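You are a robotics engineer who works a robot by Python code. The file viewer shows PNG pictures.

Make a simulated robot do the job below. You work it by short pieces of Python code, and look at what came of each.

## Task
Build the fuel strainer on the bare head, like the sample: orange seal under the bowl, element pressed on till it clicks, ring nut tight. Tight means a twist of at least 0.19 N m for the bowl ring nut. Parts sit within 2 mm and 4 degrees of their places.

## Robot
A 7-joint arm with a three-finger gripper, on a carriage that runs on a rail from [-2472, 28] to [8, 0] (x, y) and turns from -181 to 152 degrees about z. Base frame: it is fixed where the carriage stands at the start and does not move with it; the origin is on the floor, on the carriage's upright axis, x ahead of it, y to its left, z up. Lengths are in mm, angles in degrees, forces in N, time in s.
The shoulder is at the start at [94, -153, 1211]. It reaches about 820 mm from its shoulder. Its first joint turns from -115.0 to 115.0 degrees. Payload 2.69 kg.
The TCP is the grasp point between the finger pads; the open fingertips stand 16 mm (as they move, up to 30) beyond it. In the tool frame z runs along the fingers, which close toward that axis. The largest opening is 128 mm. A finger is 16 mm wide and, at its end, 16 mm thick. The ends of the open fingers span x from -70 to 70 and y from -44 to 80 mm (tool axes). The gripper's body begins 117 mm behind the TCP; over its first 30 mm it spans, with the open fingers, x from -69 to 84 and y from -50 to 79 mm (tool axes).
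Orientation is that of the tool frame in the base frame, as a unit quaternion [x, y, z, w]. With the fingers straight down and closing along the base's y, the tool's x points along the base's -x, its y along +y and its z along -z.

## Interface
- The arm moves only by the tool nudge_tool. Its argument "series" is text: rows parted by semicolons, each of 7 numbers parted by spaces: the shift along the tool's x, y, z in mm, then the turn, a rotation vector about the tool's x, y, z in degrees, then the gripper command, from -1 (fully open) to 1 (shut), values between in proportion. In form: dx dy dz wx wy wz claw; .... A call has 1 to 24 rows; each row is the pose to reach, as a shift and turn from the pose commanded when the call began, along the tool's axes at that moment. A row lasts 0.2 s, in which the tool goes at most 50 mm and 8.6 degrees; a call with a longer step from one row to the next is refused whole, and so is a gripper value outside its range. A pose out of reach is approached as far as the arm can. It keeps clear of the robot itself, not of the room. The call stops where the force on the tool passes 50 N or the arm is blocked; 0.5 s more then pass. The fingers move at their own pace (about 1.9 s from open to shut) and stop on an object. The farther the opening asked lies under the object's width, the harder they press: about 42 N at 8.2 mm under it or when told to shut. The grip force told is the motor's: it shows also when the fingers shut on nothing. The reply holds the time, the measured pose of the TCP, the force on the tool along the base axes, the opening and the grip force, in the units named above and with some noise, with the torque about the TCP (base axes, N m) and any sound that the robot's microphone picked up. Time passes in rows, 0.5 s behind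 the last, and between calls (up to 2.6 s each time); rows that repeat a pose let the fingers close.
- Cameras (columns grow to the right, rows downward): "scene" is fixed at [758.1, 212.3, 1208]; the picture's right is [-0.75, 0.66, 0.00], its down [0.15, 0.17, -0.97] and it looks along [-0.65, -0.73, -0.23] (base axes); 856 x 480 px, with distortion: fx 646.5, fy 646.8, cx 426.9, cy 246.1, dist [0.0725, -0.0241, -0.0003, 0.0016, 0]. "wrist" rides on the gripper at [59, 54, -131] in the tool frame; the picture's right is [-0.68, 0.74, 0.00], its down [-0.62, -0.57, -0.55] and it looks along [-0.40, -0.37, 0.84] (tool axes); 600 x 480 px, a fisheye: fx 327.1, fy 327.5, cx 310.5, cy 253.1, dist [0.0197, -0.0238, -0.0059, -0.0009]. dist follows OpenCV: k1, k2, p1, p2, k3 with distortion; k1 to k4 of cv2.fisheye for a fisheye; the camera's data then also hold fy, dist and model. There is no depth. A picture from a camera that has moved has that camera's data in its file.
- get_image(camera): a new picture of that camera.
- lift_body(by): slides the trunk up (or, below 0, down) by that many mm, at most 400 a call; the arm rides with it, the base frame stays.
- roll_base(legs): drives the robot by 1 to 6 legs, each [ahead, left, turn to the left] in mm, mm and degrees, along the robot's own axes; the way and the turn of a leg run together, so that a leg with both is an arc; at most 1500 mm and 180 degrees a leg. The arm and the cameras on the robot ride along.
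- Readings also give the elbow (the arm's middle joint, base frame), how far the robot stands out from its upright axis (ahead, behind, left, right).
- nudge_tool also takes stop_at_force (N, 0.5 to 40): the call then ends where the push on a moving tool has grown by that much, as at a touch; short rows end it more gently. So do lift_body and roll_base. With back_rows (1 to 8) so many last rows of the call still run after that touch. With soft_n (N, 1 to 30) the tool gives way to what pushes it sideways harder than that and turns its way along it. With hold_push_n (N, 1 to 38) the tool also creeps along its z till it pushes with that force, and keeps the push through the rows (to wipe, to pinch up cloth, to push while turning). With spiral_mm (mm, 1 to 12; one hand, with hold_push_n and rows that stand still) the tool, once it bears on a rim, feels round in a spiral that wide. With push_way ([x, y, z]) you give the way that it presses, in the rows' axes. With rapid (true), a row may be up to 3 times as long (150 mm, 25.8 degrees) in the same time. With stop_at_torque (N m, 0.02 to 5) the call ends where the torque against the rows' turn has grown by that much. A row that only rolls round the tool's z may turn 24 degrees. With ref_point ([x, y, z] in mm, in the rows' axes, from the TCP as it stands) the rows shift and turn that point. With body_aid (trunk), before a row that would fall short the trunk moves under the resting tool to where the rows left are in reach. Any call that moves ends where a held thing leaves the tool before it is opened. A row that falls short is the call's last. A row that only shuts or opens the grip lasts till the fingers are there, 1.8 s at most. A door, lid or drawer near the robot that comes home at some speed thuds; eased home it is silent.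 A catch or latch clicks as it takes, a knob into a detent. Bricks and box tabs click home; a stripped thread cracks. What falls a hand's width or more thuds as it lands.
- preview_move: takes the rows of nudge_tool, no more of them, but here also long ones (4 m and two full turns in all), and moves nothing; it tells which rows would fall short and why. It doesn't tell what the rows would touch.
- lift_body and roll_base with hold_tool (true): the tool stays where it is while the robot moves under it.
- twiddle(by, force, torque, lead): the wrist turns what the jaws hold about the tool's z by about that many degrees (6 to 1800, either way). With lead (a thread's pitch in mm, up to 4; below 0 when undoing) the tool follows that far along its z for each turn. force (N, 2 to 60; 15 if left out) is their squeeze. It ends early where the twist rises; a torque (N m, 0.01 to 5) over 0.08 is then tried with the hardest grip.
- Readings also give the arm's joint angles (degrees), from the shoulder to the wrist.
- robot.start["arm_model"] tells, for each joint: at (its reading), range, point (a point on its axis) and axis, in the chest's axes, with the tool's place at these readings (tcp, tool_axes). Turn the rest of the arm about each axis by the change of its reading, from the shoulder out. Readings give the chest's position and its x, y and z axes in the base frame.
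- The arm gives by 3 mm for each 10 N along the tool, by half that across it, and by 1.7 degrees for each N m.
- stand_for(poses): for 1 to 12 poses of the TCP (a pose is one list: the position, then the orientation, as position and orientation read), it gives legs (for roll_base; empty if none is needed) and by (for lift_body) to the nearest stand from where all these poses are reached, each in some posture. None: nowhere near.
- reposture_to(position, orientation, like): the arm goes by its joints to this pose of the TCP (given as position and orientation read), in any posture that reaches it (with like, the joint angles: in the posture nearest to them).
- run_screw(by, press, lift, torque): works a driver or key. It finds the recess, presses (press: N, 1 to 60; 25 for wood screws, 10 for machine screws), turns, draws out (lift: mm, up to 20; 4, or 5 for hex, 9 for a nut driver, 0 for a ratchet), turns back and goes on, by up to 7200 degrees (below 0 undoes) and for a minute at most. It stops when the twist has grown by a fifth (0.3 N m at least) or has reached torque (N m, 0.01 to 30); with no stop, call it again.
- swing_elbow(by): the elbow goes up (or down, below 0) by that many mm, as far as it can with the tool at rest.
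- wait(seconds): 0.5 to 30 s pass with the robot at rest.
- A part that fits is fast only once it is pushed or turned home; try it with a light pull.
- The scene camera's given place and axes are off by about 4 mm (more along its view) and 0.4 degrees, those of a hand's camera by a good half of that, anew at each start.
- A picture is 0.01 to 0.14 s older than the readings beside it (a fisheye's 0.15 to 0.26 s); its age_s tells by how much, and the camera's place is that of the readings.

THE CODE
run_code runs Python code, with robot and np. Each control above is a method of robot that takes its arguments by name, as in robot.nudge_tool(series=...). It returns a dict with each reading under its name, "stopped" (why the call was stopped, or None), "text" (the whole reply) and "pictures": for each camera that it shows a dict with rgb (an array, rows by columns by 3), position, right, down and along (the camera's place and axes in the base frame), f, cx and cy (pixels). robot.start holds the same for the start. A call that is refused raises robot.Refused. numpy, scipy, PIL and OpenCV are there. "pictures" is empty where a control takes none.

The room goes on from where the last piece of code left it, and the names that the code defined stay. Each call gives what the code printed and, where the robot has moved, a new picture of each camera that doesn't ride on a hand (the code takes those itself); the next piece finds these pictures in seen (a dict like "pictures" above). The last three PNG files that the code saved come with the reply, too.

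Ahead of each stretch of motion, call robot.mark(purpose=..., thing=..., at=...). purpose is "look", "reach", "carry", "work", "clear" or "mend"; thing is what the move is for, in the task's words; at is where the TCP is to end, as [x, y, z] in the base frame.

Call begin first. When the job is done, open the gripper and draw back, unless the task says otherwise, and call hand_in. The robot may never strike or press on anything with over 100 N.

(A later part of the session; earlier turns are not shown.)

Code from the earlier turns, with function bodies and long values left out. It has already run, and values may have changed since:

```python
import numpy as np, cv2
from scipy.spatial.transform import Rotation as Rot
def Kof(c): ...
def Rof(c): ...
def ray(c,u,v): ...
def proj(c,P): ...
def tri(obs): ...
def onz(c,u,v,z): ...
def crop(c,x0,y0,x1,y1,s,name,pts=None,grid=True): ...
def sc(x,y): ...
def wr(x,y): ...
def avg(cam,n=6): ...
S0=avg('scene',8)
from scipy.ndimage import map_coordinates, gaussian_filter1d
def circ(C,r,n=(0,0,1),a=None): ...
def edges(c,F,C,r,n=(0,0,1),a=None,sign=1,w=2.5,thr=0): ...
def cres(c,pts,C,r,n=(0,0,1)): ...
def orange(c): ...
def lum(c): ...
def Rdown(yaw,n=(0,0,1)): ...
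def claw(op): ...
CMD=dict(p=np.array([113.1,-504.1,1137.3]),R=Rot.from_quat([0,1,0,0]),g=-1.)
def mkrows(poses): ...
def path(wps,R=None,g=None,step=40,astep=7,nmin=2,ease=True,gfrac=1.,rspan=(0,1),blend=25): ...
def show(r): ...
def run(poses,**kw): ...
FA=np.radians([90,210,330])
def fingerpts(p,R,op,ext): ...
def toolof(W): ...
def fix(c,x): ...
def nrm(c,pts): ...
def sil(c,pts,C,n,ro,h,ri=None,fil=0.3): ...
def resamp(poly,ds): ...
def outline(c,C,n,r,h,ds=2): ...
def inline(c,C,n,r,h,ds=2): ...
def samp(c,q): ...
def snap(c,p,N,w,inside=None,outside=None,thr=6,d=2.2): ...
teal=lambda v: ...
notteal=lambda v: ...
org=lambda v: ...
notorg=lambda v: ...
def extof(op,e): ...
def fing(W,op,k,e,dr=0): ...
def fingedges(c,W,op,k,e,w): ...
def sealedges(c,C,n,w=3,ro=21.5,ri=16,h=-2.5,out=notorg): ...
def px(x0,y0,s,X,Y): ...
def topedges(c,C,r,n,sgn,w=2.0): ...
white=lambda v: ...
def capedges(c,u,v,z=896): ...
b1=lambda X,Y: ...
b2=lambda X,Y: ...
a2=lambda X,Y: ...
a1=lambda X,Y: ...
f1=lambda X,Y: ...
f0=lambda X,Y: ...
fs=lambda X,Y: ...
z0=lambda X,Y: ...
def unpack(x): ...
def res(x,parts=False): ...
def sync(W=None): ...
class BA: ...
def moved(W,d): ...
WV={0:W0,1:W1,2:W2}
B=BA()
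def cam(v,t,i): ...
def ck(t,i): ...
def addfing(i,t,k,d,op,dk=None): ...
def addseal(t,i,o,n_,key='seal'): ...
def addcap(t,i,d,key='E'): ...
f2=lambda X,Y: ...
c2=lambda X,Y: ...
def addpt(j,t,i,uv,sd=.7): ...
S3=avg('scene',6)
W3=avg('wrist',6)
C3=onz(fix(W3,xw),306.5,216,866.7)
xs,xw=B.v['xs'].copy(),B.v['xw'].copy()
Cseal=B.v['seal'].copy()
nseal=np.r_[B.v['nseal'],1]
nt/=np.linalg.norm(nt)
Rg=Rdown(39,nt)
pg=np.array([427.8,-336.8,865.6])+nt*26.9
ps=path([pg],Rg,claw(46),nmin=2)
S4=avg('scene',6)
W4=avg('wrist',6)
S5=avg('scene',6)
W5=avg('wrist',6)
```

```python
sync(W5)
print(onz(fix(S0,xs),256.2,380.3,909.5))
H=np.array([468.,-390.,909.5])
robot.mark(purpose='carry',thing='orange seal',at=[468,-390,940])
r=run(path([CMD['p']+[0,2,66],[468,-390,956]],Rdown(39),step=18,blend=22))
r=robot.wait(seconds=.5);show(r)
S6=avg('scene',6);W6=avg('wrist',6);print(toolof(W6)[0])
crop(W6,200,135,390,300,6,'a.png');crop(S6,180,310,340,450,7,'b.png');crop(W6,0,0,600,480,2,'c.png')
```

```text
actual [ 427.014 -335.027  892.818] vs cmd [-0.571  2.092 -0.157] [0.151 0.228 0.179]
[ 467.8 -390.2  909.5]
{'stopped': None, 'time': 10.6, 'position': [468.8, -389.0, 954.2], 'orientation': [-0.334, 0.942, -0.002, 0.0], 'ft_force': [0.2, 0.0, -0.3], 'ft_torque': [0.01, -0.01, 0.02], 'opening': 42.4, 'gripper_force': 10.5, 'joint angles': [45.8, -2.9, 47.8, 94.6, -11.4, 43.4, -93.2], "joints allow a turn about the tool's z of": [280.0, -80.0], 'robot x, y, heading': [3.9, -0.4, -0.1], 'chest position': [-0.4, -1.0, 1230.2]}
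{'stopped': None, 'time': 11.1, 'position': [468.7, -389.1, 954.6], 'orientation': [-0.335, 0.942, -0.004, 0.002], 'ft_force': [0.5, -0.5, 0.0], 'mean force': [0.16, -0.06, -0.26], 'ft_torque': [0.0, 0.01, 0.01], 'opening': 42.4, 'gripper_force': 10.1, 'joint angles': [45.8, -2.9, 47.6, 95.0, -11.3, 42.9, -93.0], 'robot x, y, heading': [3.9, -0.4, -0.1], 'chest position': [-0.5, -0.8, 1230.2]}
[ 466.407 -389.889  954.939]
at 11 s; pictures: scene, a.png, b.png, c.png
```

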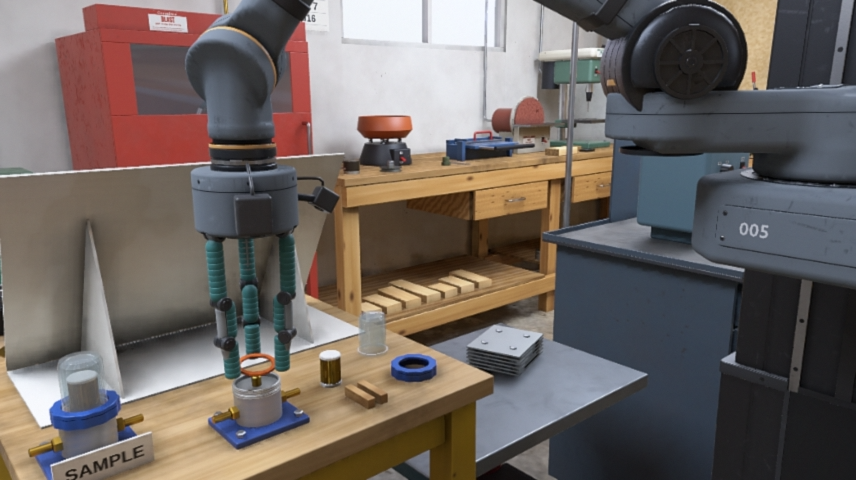

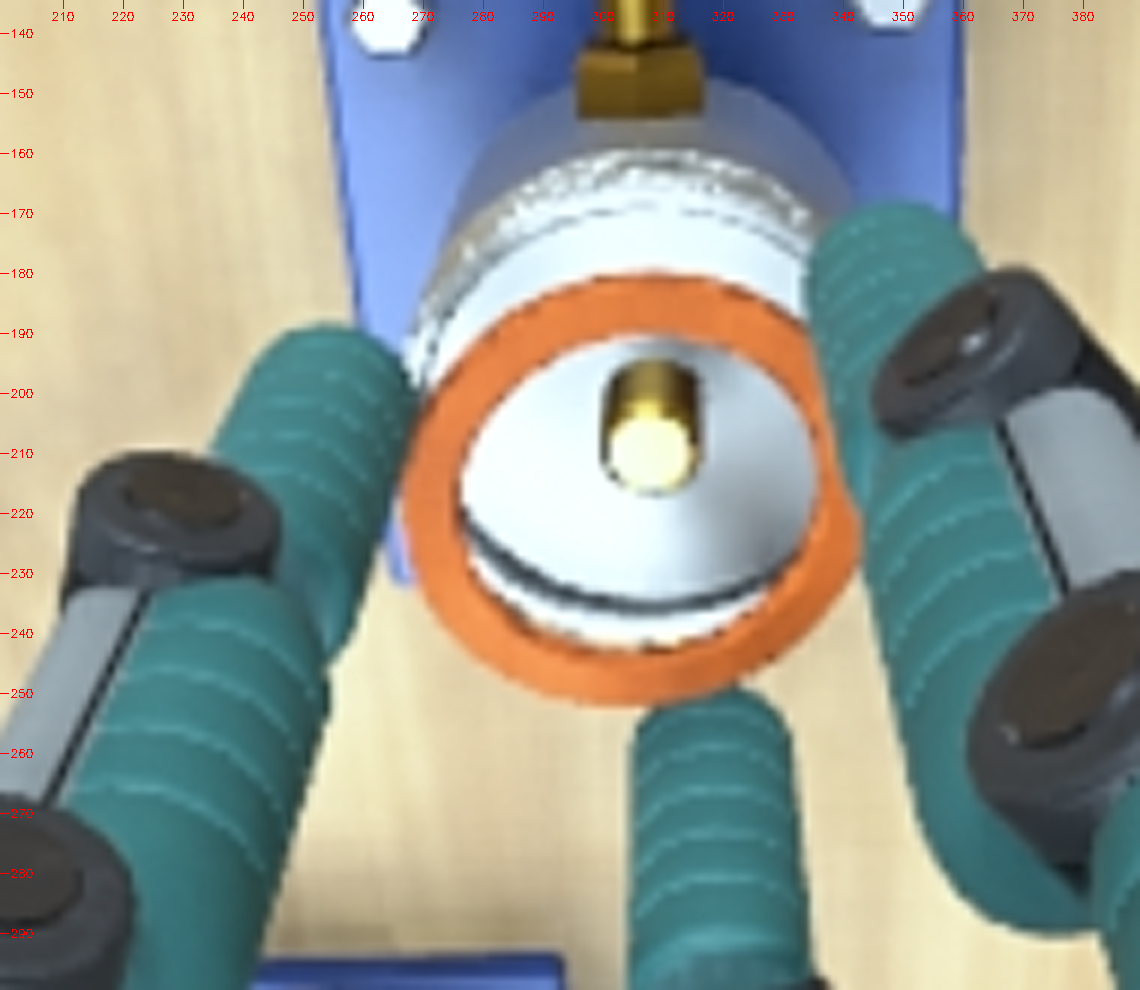

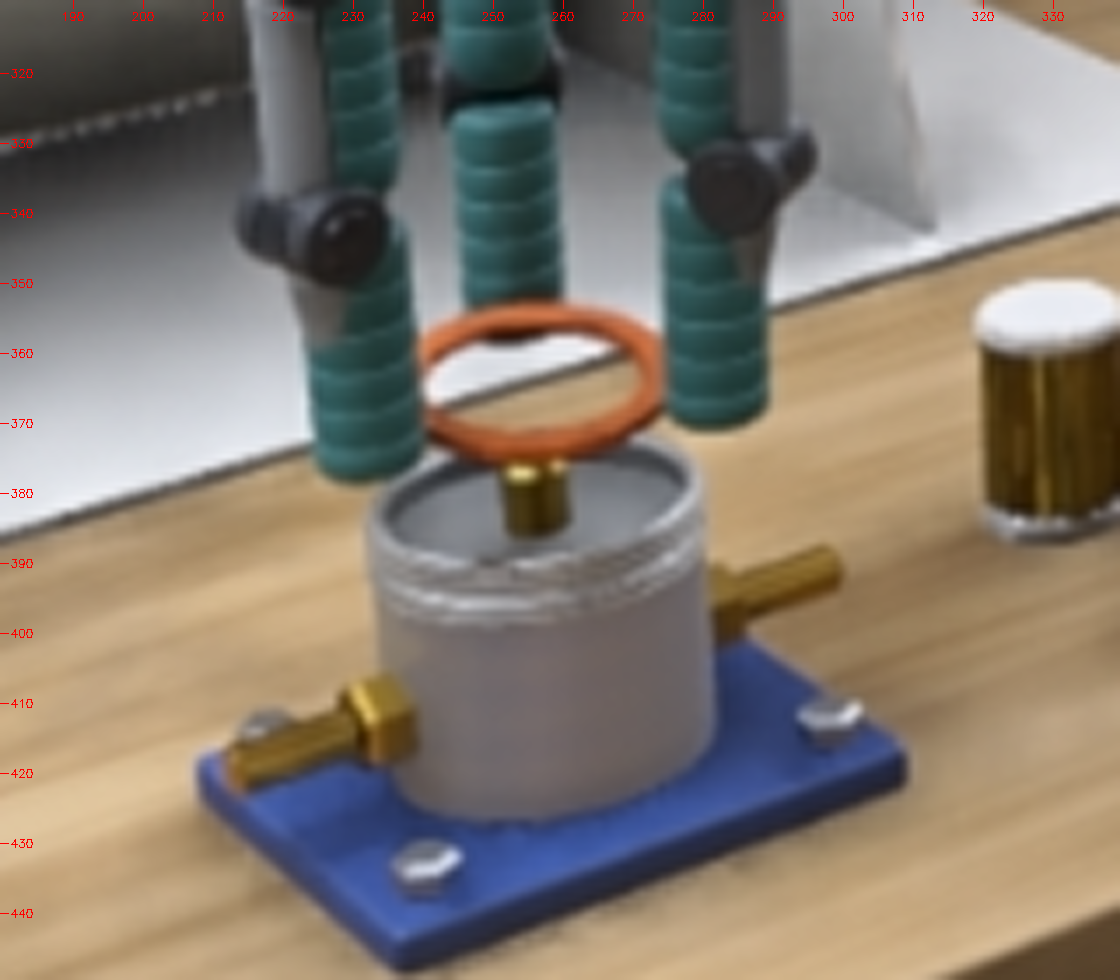

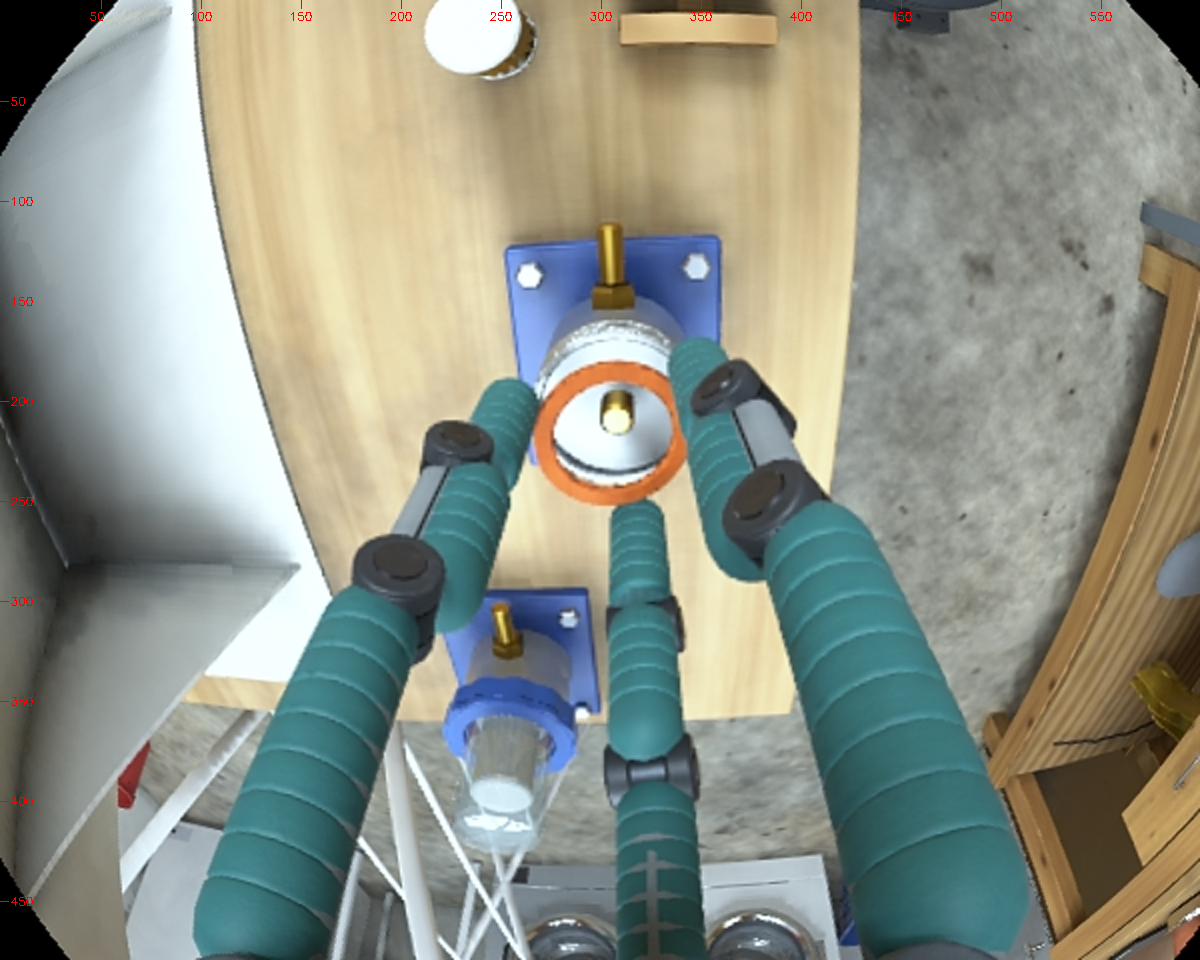

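```python
for k in('d0','d2','d3','d3s','d1s','d1'): B.pr[k]=(np.zeros(6),np.array([1.]*3+[.15]*3)*(1.6 if k=='d1' else .8))
def addview(i,W,S=None,op=None,r=None):
    WV[i]=W;m=np.zeros(6);sd=np.array([1.]*3+[.15]*3)
    if r is not None:
        p,R=toolof(W);m=np.r_[np.array(r['position'])-p,(Rot.from_quat(r['orientation'])*R.inv()).as_rotvec(degrees=True)]/2;sd*=.72
    B.par(f'd{i}',m,sd)
    if S is not None:
        for k in range(3): addfing(i,'s',k,fingedges(fix(S,B.v['xs']),moved(W,m),op,k,29.5,2.5),op)
addview(6,W6,S6,42.4,r)
g=lambda X,Y:px(0,0,2,X,Y)
addpt(9,'w',6,g(696,267));addpt(11,'w',6,g(529,276));addpt(3,'w',6,g(777,43));addpt(4,'w',6,g(621,43))
def arc(c,C,r,a,sgn,w=1.6,wt=(.3,.59,.11),thr=8):
    p=proj(c,circ(C,r,a=a));t=proj(c,circ(C,r,a=np.array(a)+.5))-p;t/=np.linalg.norm(t,axis=1)[:,None];N=np.c_[t[:,1],-t[:,0]];N*=np.sign(((p-proj(c,C))*N).sum(1))[:,None]
    s=np.arange(-w,w+.01,.1);q=p[:,None]+N[:,None]*s[None,:,None];gr=sgn*gaussian_filter1d(samp(c,q)@np.array(wt),3,axis=1,order=1,mode='nearest')*10
    k=gr.argmax(1);i=np.arange(len(p));return q[i,k][(k>3)&(k<len(s)-4)&(gr[i,k]>thr)]
B.solve();xs,xw=B.v['xs'].copy(),B.v['xw'].copy();B.rep('xs','xw','d6')
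cw=cam(B.v,'w',6);cs_=fix(S6,xs);cs0=fix(S0,xs)
st,e=tri([(cw,*px(200,135,6,651,450)),(cs0,*px(195,340,8,491,288))]);print('stud top',st,e)
sl,e=tri([(cw,*px(200,135,6,637,490)),(cs_,*px(180,310,7,535,376))]);print('seal',sl,e)
H=np.array([st[0],st[1],909.3])
P=np.r_[circ(H,22.3),circ(H,25),circ(H-[0,0,3.5],22.3),circ(st,4.5),circ(H-[0,0,3.5],4.5)]
crop(cw,250,145,370,265,9,'a.png',proj(cw,P));crop(cs0,215,355,295,415,14,'b.png',proj(cs0,P));c1=cam(B.v,'w',1);crop(c1,200,210,300,300,10,'c.png',proj(c1,P))
```

```text
xs [ 1.243 -1.604 -1.477 -0.027 -0.041  0.068] +- [1.371 1.572 1.461 0.11  0.094 0.105]
xw [ 1.609  0.073  1.904 -0.014  0.214  0.09 ] +- [0.319 0.401 0.459 0.093 0.102 0.049]
d6 [ 0.958  0.386 -0.136  0.002 -0.059 -0.013] +- [0.376 0.428 0.402 0.105 0.101 0.098]
stud top [ 468.8 -389.2  915.9] [0.2, 0.2]
seal [ 466.8 -390.4  928.8] [0.2, 0.2]
at 11 s; pictures: a.png, b.png, c.png
```

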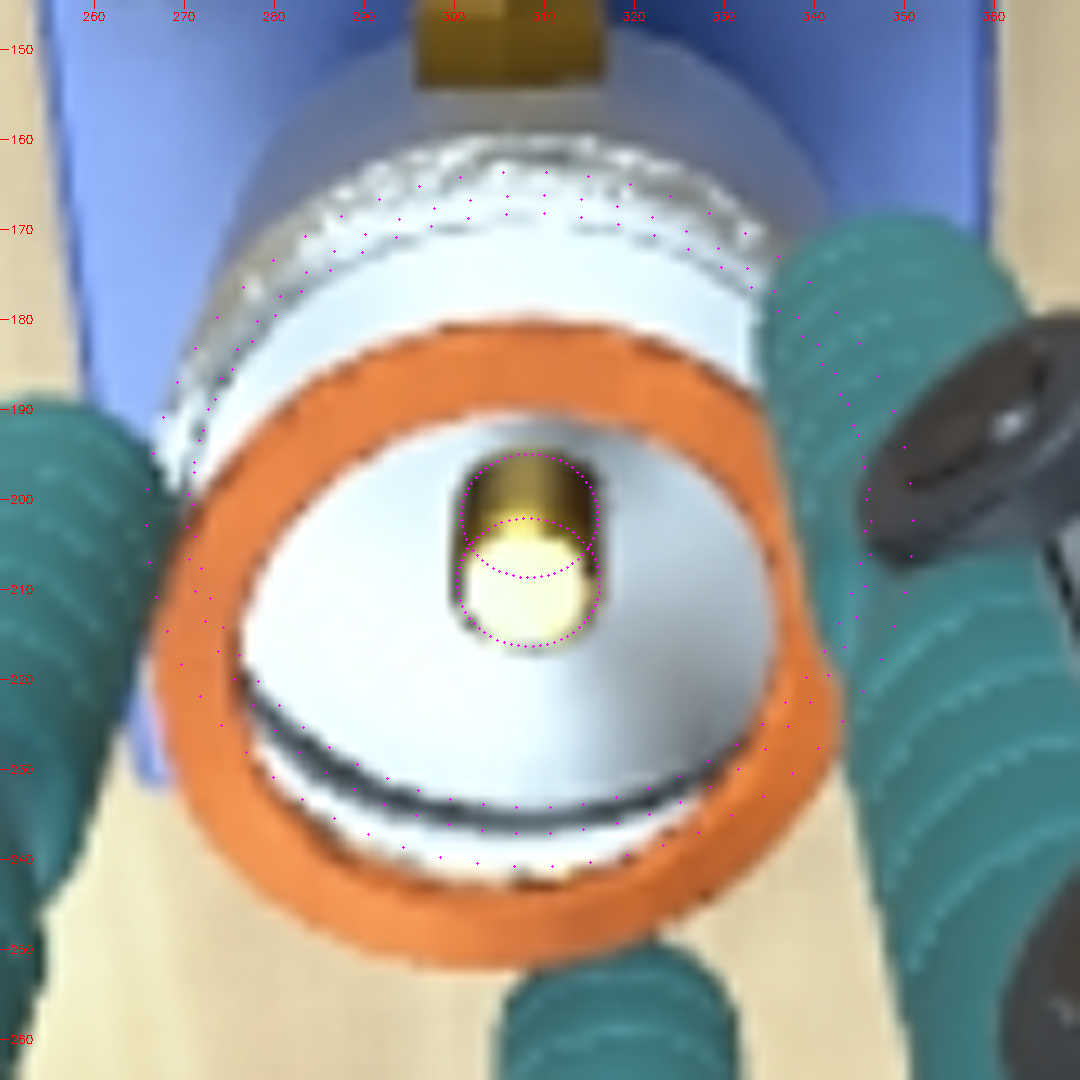

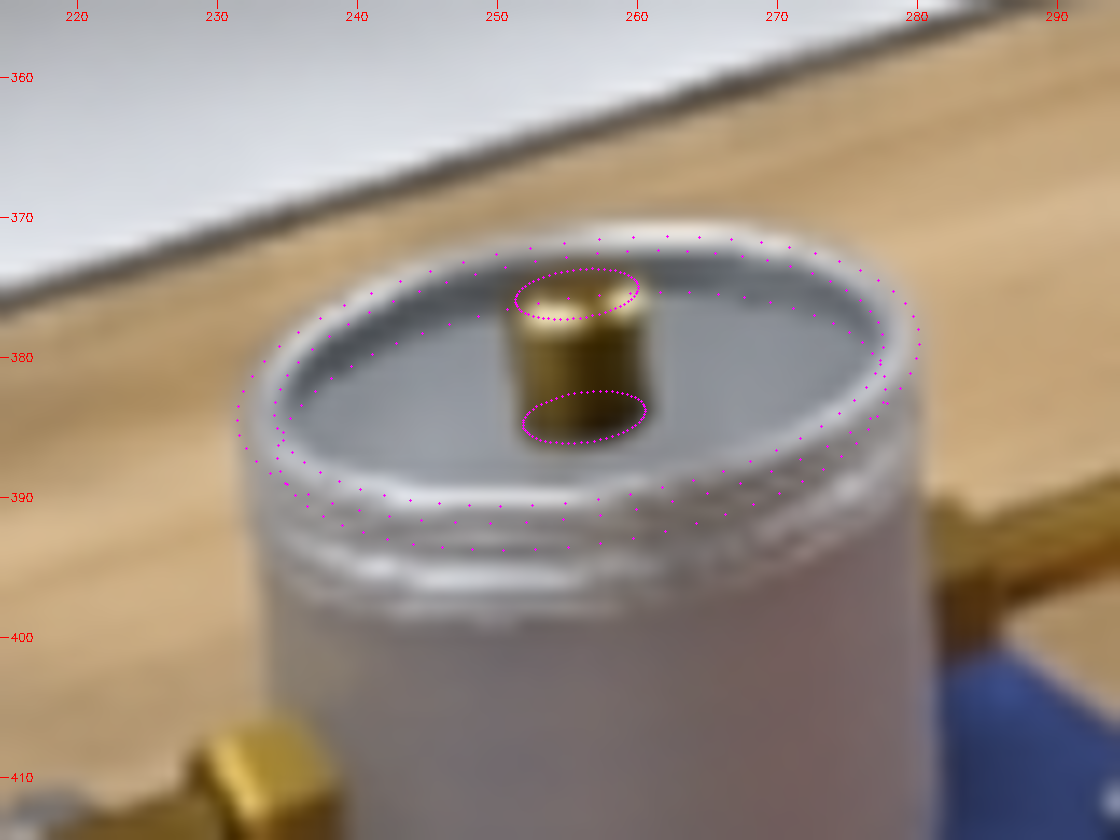

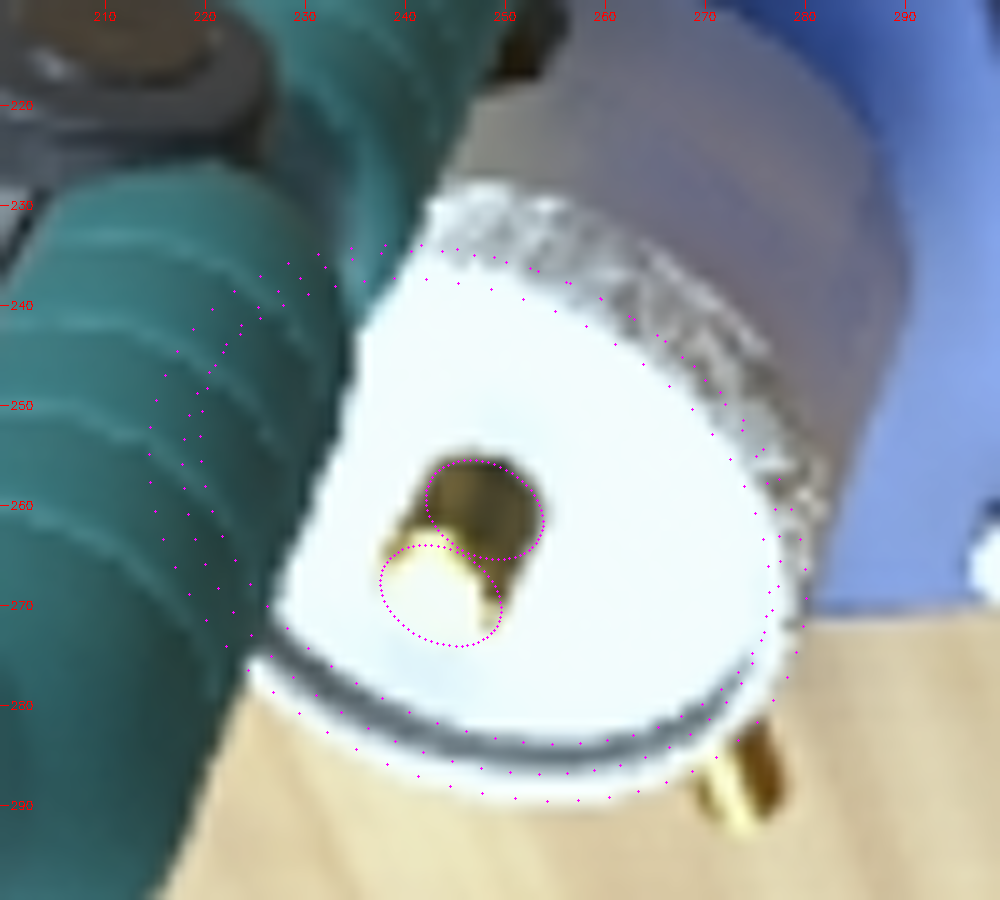

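```python
H=np.array([468.8,-389.2,910.3])
B.par('H',H);B.par('Hr',[21.9,24.6,4.5,4.8,4.8,10],[1,1,1,.5,.5,1])
def addhead(t,i,c,ain,aout,afl,anear=None,stud=True,name=''):
    H=B.v['H'];hr=B.v['Hr'];e1=arc(c,H,hr[0],ain,1);e2=arc(c,H,hr[1],aout,-1) if len(aout) else np.zeros((0,2));e3=arc(c,H-[0,0,hr[2]],hr[0],afl,-1) if len(afl) else np.zeros((0,2))
    if anear is not None: e1=np.r_[e1,arc(c,H,hr[0],anear,1,thr=5)]
    e4=np.zeros((0,2))
    if stud:
        p,N=outline(c,H-[0,0,hr[2]],(0,0,1),4.8,5,1);ax=(proj(c,H+[0,0,5])-proj(c,H))[0];m=N@ax/np.linalg.norm(ax)<.05;e4=snap(c,p[m],N[m],1.8)
    def fn(v):
        c=cam(v,t,i);H=v['H'];hr=v['Hr'];F=H-[0,0,hr[2]]
        return np.r_[cres(c,e1,H,hr[0]),cres(c,e2,H,hr[1]) if len(e2) else [],cres(c,e3,F,hr[0]) if len(e3) else [],sil(c,e4,F,(0,0,1),hr[3+int(t=='w')],10,fil=.05) if len(e4) else []]/.8
    B.add(f'H{t}{i}{name}',ck(t,i)+['H','Hr'],fn);return np.r_[e1,e2,e3,e4]
A=lambda a,b,s=5:list(np.arange(a,b+.1,s))
h1=addhead('s',0,cs0,A(150,225)+A(265,340),A(170,320),A(170,225)+A(265,320),A(0,120,10))
h2=addhead('w',6,cw,A(-55,30),A(-15,10),A(-55,30),A(140,250));h3=addhead('w',1,c1,A(-50,50),A(-50,30),A(-50,50))
ns=np.array([-.02,.14,1])
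def sealtop(c,C,n):
    o=topedges(c,C,21.4,n,1);i=topedges(c,C,15.8,n,-1);ctr=proj(c,C)
    def ok(p,s):
        N=(p-ctr)/np.linalg.norm(p-ctr,axis=1)[:,None]*s;return p[~teal(samp(c,(p+N*3)[None])[0])]
    return ok(o,1),ok(i,-1)
s1=sealtop(cs_,sl,ns);s2=sealtop(cw,sl,ns)
B.par('sealB',sl);B.par('nsealB',ns[:2]);addseal('s',6,*s1,key='sealB');addseal('w',6,*s2,key='sealB')
B.solve();xs,xw=B.v['xs'].copy(),B.v['xw'].copy();B.rep('xs','xw','fg','d6','H','Hr','sealB','nsealB','sealr','E');B.rms('H');B.rms('sealB')
p6,R6=toolof(moved(W6,B.v['d6']));print(p6,R6.inv().apply(B.v['sealB']-p6),(R6*Rdown(39).inv()).as_rotvec(degrees=True))
crop(cw,250,145,370,265,9,'a.png',np.r_[h2,s2[0],s2[1]]);crop(cs_,215,340,295,400,14,'b.png',np.r_[h1,s1[0],s1[1]])
```

```text
xs [ 1.552 -1.031 -1.676  0.014 -0.059  0.1  ] +- [1.301 1.433 1.423 0.1   0.089 0.098]
xw [ 1.61   0.018  2.055 -0.006  0.214  0.089] +- [0.315 0.391 0.444 0.093 0.101 0.049]
fg [30.017  0.076  7.625  7.815  2.594 29.723] +- [0.274 0.071 0.052 0.031 0.46  0.32 ]
d6 [ 0.949  0.376 -0.316  0.02  -0.023 -0.01 ] +- [0.365 0.398 0.381 0.102 0.099 0.095]
H [ 468.555 -389.379  909.897] +- [0.377 0.402 0.527]
Hr [22.209 25.146  4.18   4.845  4.849 10.   ] +- [0.093 0.191 0.166 0.236 0.083 1.   ]
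sealB [ 467.211 -390.032  928.795] +- [0.383 0.4   0.53 ]
nsealB [-0.003  0.151] +- [0.009 0.01 ]
sealr [18.562  3.193  2.786] +- [0.049 0.124 0.025]
E [ 356.475 -420.773  899.077] +- [0.376 0.483 0.591]
{'Hs0': 0.49, 'Hw6': 0.49, 'Hw1': 0.46}
{'sealBs6': 0.32, 'sealBw6': 0.31}
[ 467.356 -389.513  954.624] [ 0.438 -0.135 25.83 ] [-0.307 -0.244  0.103]
at 11 s; pictures: a.png, b.png
```

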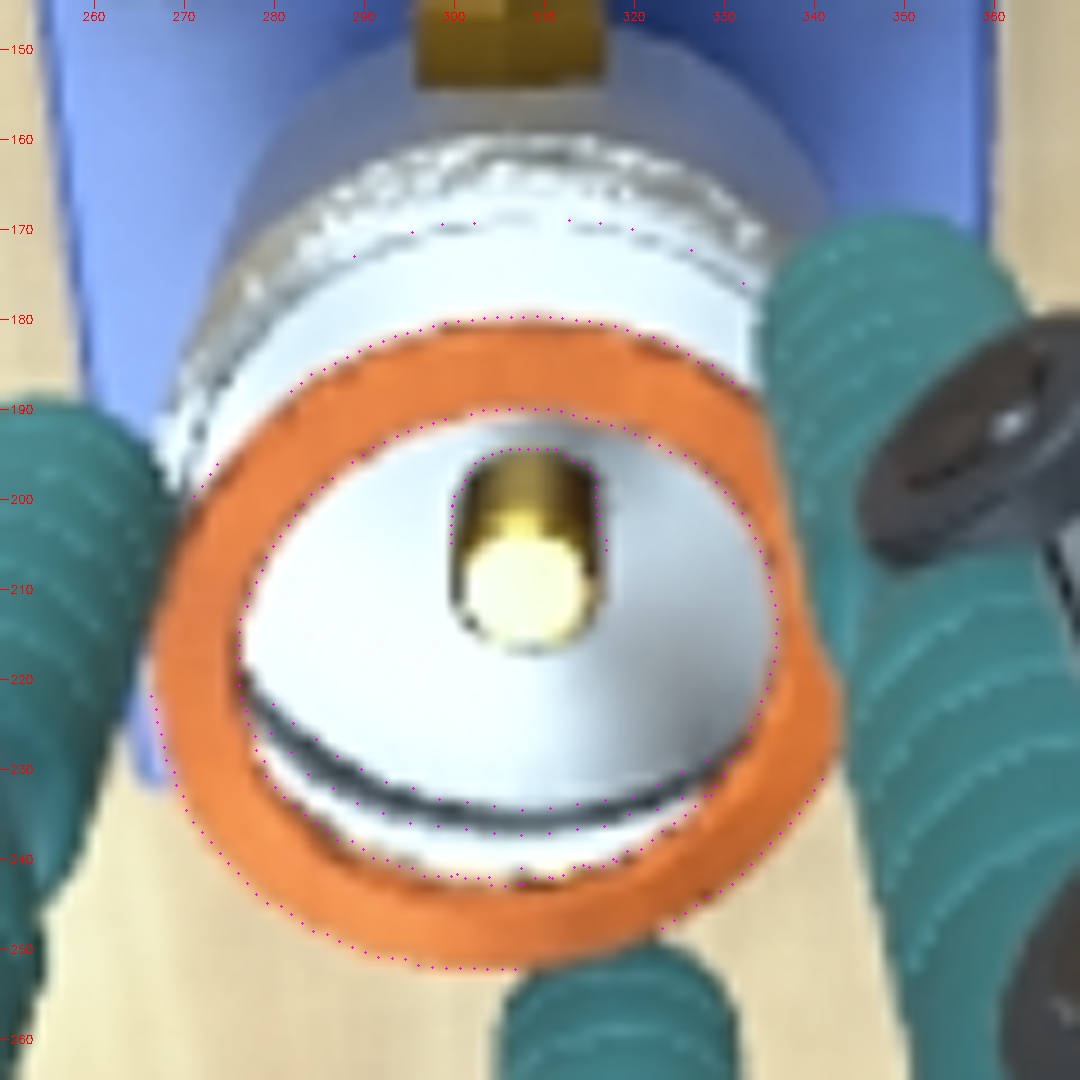

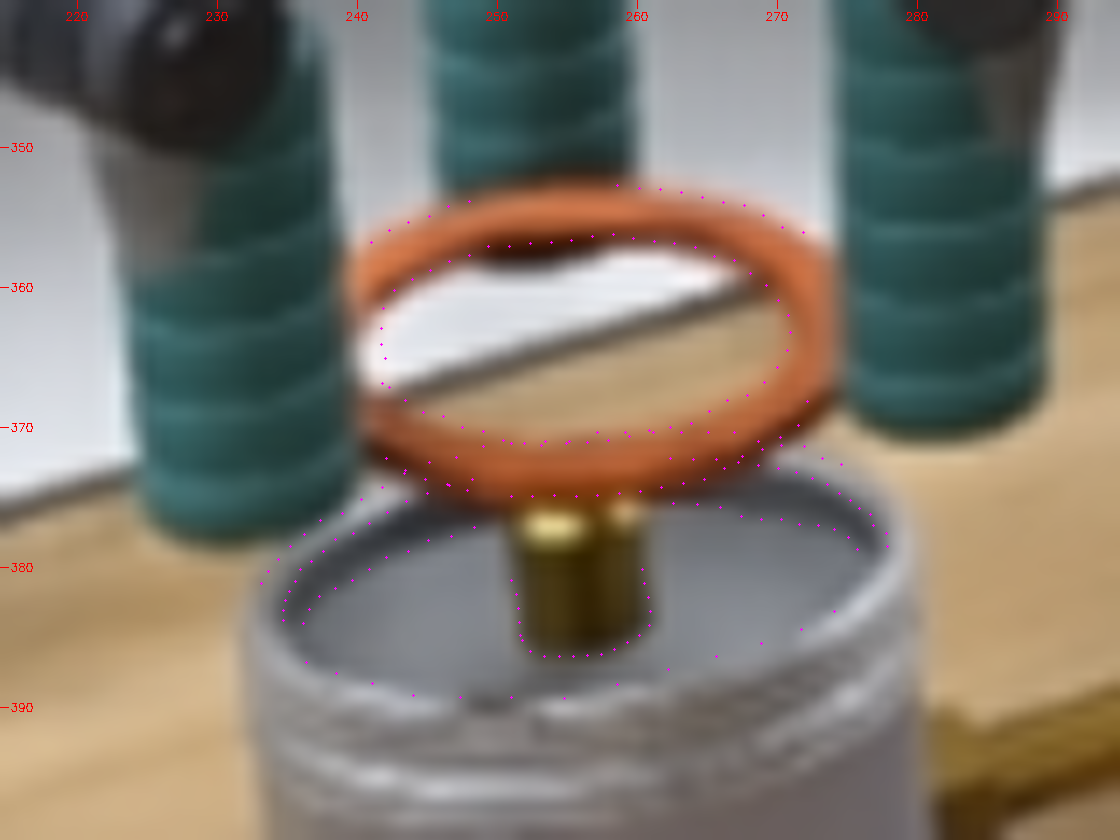

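```python
def run(poses,**kw):
    r=robot.nudge_tool(series=mkrows(poses),**kw)
    CMD.update(p=np.array(poses[-1][0],float),R=poses[-1][1],g=poses[-1][2])
    if r['stopped'] is not None or 'hold_push_n' in kw or 'soft_n' in kw: CMD['p'][2]=r['position'][2]
    show(r);return r
def show(r):
    print({k:v for k,v in r.items() if k not in('text','pictures','chest axes','stands out','elbow','trunk travel left (down, up)','robot x, y, heading','chest position') and not k.startswith('stopped in')})
CMD['p']=p6.copy();CMD['R']=Rot.from_rotvec([-.25,-.24,.08],degrees=True)*Rdown(39)
tgt=p6+[1.3,.9,-14]
robot.mark(purpose='carry',thing='orange seal',at=tgt.round(1).tolist())
r=run([(tgt+[0,0,h],Rdown(39),CMD['g']) for h in (10,6,3,1,0)],stop_at_force=2)
r=robot.wait(seconds=.5);show(r)
S7=avg('scene',6);W7=avg('wrist',6);addview(7,W7,S7,42.4,r);B.solve(['d7']);B.rep('d7')
cw=cam(B.v,'w',7);cs_=fix(S7,xs);p7,R7=toolof(moved(W7,B.v['d7']));print(p7)
H=B.v['H'];P=np.r_[circ(H,22.2),circ(H,25),circ(H-[0,0,4.2],4.85),B.v['P9'][None],B.v['P11'][None]]
crop(cw,245,135,375,265,8,'a.png',proj(cw,P));crop(cs_,215,345,295,405,14,'b.png')
```

```text
{'stopped': None, 'time': 12.5, 'position': [469.9, -391.1, 940.6], 'orientation': [-0.331, 0.944, -0.001, -0.001], 'ft_force': [-0.1, 0.0, -0.1], 'ft_torque': [-0.02, 0.0, -0.01], 'opening': 42.4, 'gripper_force': 10.3, 'joint angles': [45.5, -2.8, 50.2, 93.5, -11.1, 42.2, -92.2], "joints allow a turn about the tool's z of": [280.0, -80.0]}
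{'stopped': None, 'time': 13.0, 'position': [470.1, -391.3, 940.5], 'orientation': [-0.331, 0.944, -0.001, -0.001], 'ft_force': [0.2, -0.8, 0.0], 'mean force': [0.04, -0.17, 0.15], 'ft_torque': [-0.01, 0.02, 0.01], 'opening': 42.4, 'gripper_force': 10.8, 'joint angles': [45.5, -2.8, 50.2, 93.5, -11.1, 42.2, -92.1]}
d7 [ 0.731 -0.763 -0.36  -0.025  0.032 -0.084] +- [0.293 0.579 0.348 0.108 0.106 0.102]
[ 469.137 -390.459  940.205]
at 13 s; pictures: scene, a.png, b.png
```

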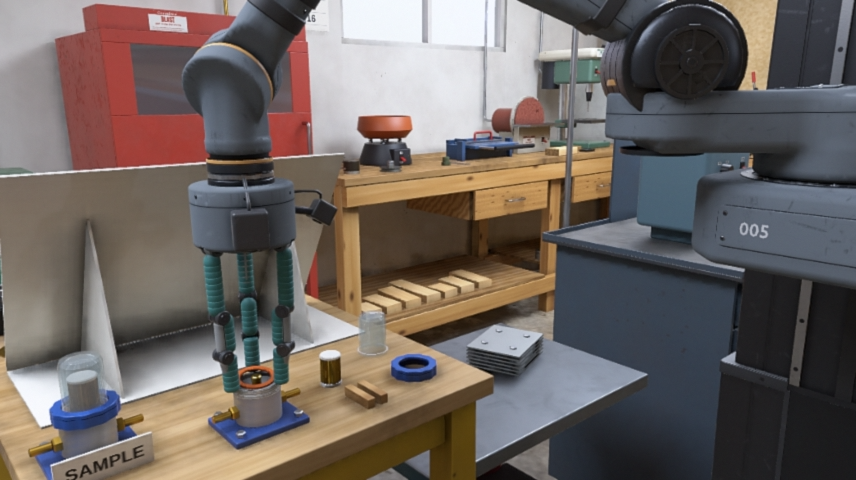

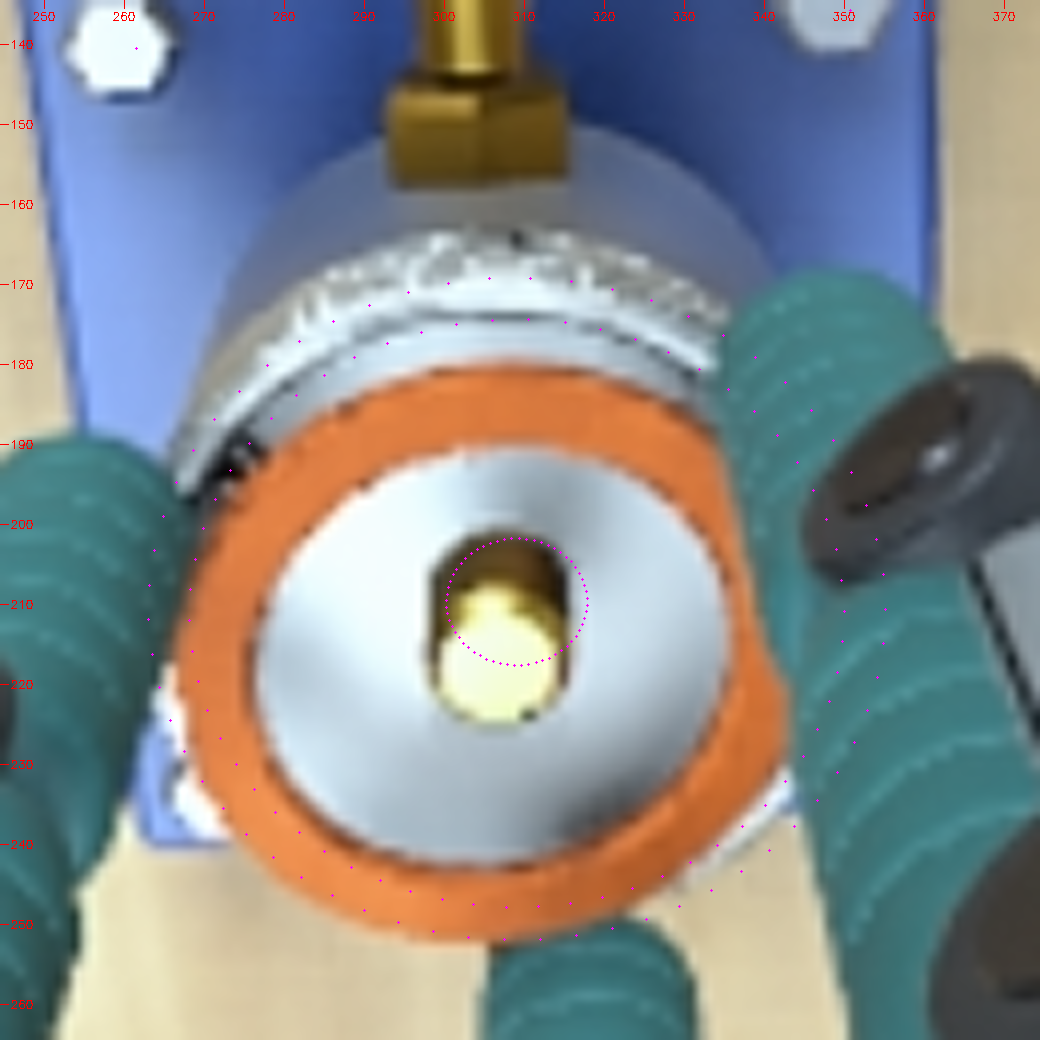

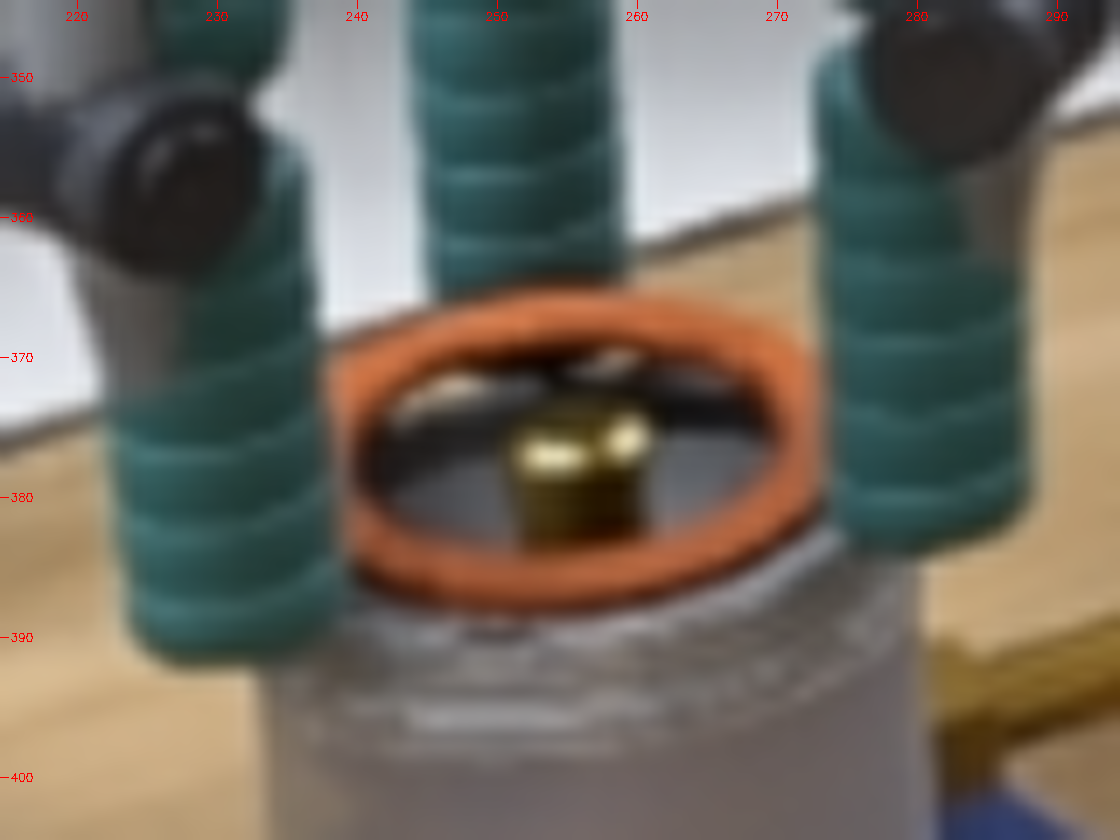

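```python
addpt(11,'w',7,px(245,135,8,120,48));B.solve(['d7']);cw=cam(B.v,'w',7)
def addstud(i,w=2.2):
    c=cam(B.v,'w',i);H=B.v['H'];hr=B.v['Hr'];p,N=outline(c,H-[0,0,hr[2]],(0,0,1),4.85,6,1);ax=(proj(c,H+[0,0,5])-proj(c,H))[0];m=N@ax/np.linalg.norm(ax)<.05;e4=snap(c,p[m],N[m],w)
    B.add(f'studw{i}',ck('w',i)+['H','Hr'],lambda v:sil(cam(v,'w',i),e4,v['H']-[0,0,v['Hr'][2]],(0,0,1),v['Hr'][4],10,fil=.05)/.7);return e4
e4=addstud(7);B.solve(['d7']);cw=cam(B.v,'w',7);p7,R7=toolof(moved(W7,B.v['d7']))
sl=p7+R7.apply([.44,-.13,25.83]);s1=sealtop(cs_,sl,ns);s2=sealtop(cw,sl,ns)
B.par('sealC',sl);B.par('nsealC',ns[:2]);addseal('s',7,*s1,key='sealC');addseal('w',7,*s2,key='sealC')
B.solve();xs,xw=B.v['xs'].copy(),B.v['xw'].copy();B.rep('d7','H','sealC','nsealC');B.rms('7')
p7,R7=toolof(moved(W7,B.v['d7']));print(p7,R7.inv().apply(B.v['sealC']-p7),p7+R7.apply([.44,-.13,25.83]))
```

```text
d7 [ 1.127 -0.03   0.006 -0.014  0.033 -0.092] +- [0.33  0.35  0.354 0.105 0.104 0.102]
H [ 468.43  -389.747  909.767] +- [0.338 0.347 0.492]
sealC [ 469.29  -390.085  914.907] +- [0.349 0.355 0.499]
nsealC [0.009 0.148] +- [0.009 0.009]
{'p7s0': 0.5, 'p7w0': 1.49, 'p7w1': 0.34, 'fs7_0': 0.38, 'fs7_1': 0.35, 'fs7_2': 0.2, 'p11w7': 0.45, 'studw7': 0.22, 'sealCs7': 0.27, 'sealCw7': 0.29}
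[ 469.533 -389.726  940.571] [ 0.362 -0.108 25.665] [ 469.242 -390.151  914.742]
at 13 s; pictures: none, as the robot has not moved
```

```python
r=run([(CMD['p']+[-.8,.55,-.2],Rdown(39),CMD['g'])]*2)
S8=avg('scene',6);W8=avg('wrist',6);addview(8,W8,S8,42.4,r);B.v['d8'][:3]=p7+[-.8,.55,-.2]-toolof(W8)[0];B.v['d8'][3:]=(R7*toolof(W8)[1].inv()).as_rotvec(degrees=True)
addstud(8,2.5);B.solve(['d8']);addstud(8);B.solve(['d8']);B.rms('8_');B.rms('studw8')
cw=cam(B.v,'w',8);p8,R8=toolof(moved(W8,B.v['d8']));print(p8,p8+R8.apply([.4,-.12,25.75])-B.v['H'],CMD['p'])
H=B.v['H'];P=np.r_[circ(H,22.2),circ(H-[0,0,4.2],4.85)]
crop(cw,245,135,375,265,8,'a.png',proj(cw,P));crop(S8,215,345,295,405,14,'b.png')
```

```text
{'stopped': None, 'time': 13.5, 'position': [468.5, -389.7, 940.6], 'orientation': [-0.331, 0.944, -0.001, -0.001], 'ft_force': [0.5, -0.1, 0.6], 'ft_torque': [-0.02, 0.0, -0.03], 'opening': 42.4, 'gripper_force': 10.4, 'joint angles': [45.6, -2.7, 50.0, 93.9, -11.0, 41.9, -92.2], "joints allow a turn about the tool's z of": [280.0, -80.0]}
{'fs8_0': 0.39, 'fs8_1': 0.75, 'fs8_2': 0.39}
{'studw8': 0.61}
[ 468.876 -389.518  941.343] [ 0.199 -0.177  5.826] [ 467.856 -388.063  940.424]
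at 13 s; pictures: scene, a.png, b.png
```

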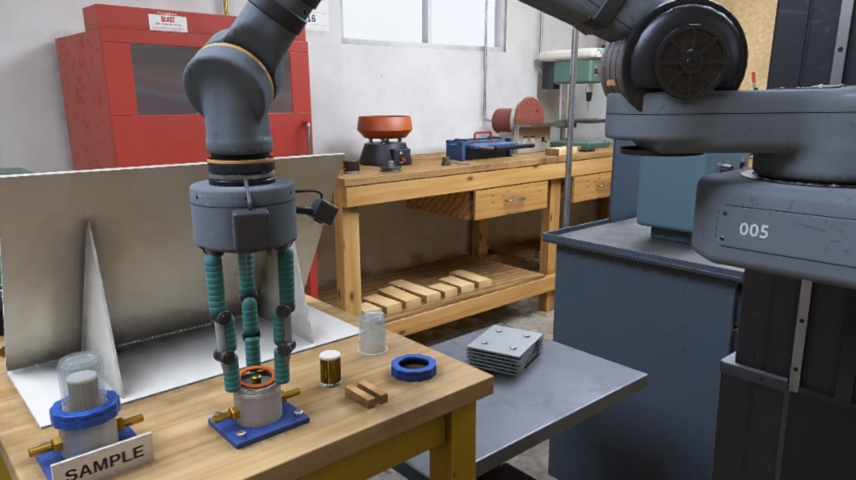

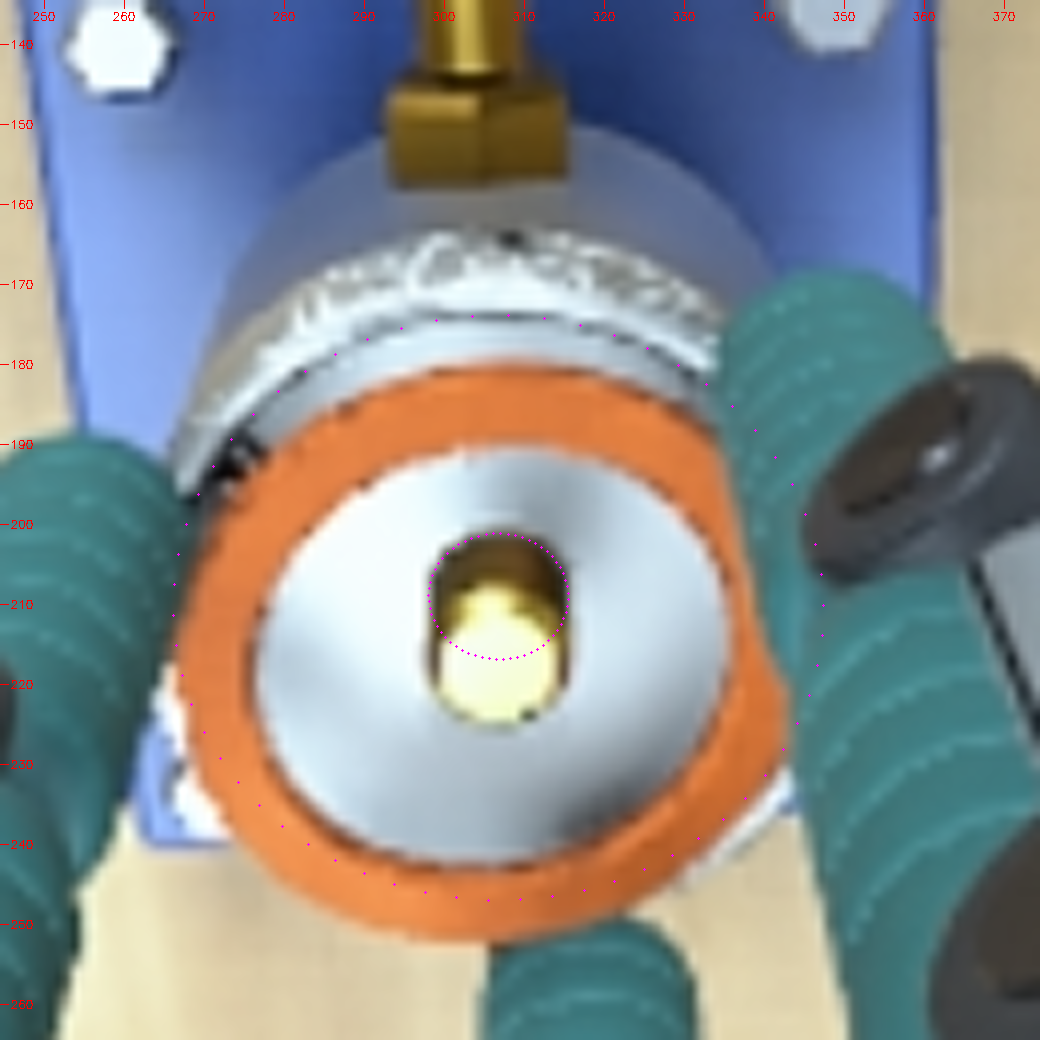

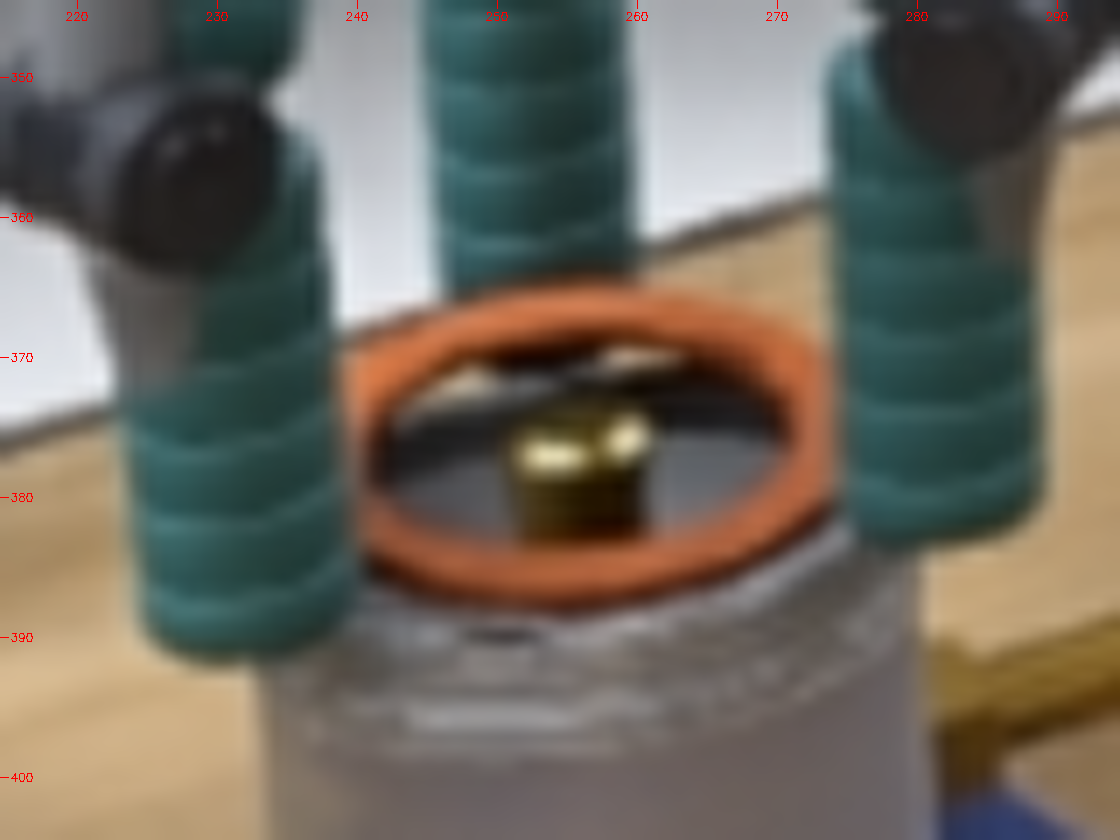

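```python
robot.mark(purpose='clear',thing='orange seal',at=[468.7,-389.3,940])
q=CMD['p']+[0,0,-.6]
r=run([(q,Rdown(39),CMD['g']),(q,Rdown(39),claw(44.5))])
r=robot.wait(seconds=.5);show(r)
S9=avg('scene',6);W9=avg('wrist',6);r9=r
crop(W9,245,135,375,265,8,'a.png');crop(S9,215,345,295,405,14,'b.png')
```

```text
{'stopped': None, 'time': 14.1, 'position': [467.9, -389.6, 939.3], 'orientation': [-0.331, 0.944, -0.001, -0.001], 'ft_force': [-0.7, 0.0, 0.0], 'ft_torque': [0.0, 0.01, 0.03], 'opening': 44.6, 'gripper_force': 0.1, 'joint angles': [45.5, -2.8, 50.0, 93.9, -11.0, 41.9, -92.1], "joints allow a turn about the tool's z of": [280.0, -80.0]}
{'stopped': None, 'time': 14.6, 'position': [467.9, -389.6, 939.4], 'orientation': [-0.331, 0.944, -0.001, -0.001], 'ft_force': [0.7, 0.0, 0.9], 'mean force': [0.16, 0.1, 0.2], 'ft_torque': [0.04, -0.01, 0.02], 'opening': 44.6, 'gripper_force': 0.1, 'joint angles': [45.5, -2.8, 50.0, 93.9, -11.0, 41.9, -92.1]}
at 15 s; pictures: scene, a.png, b.png
```

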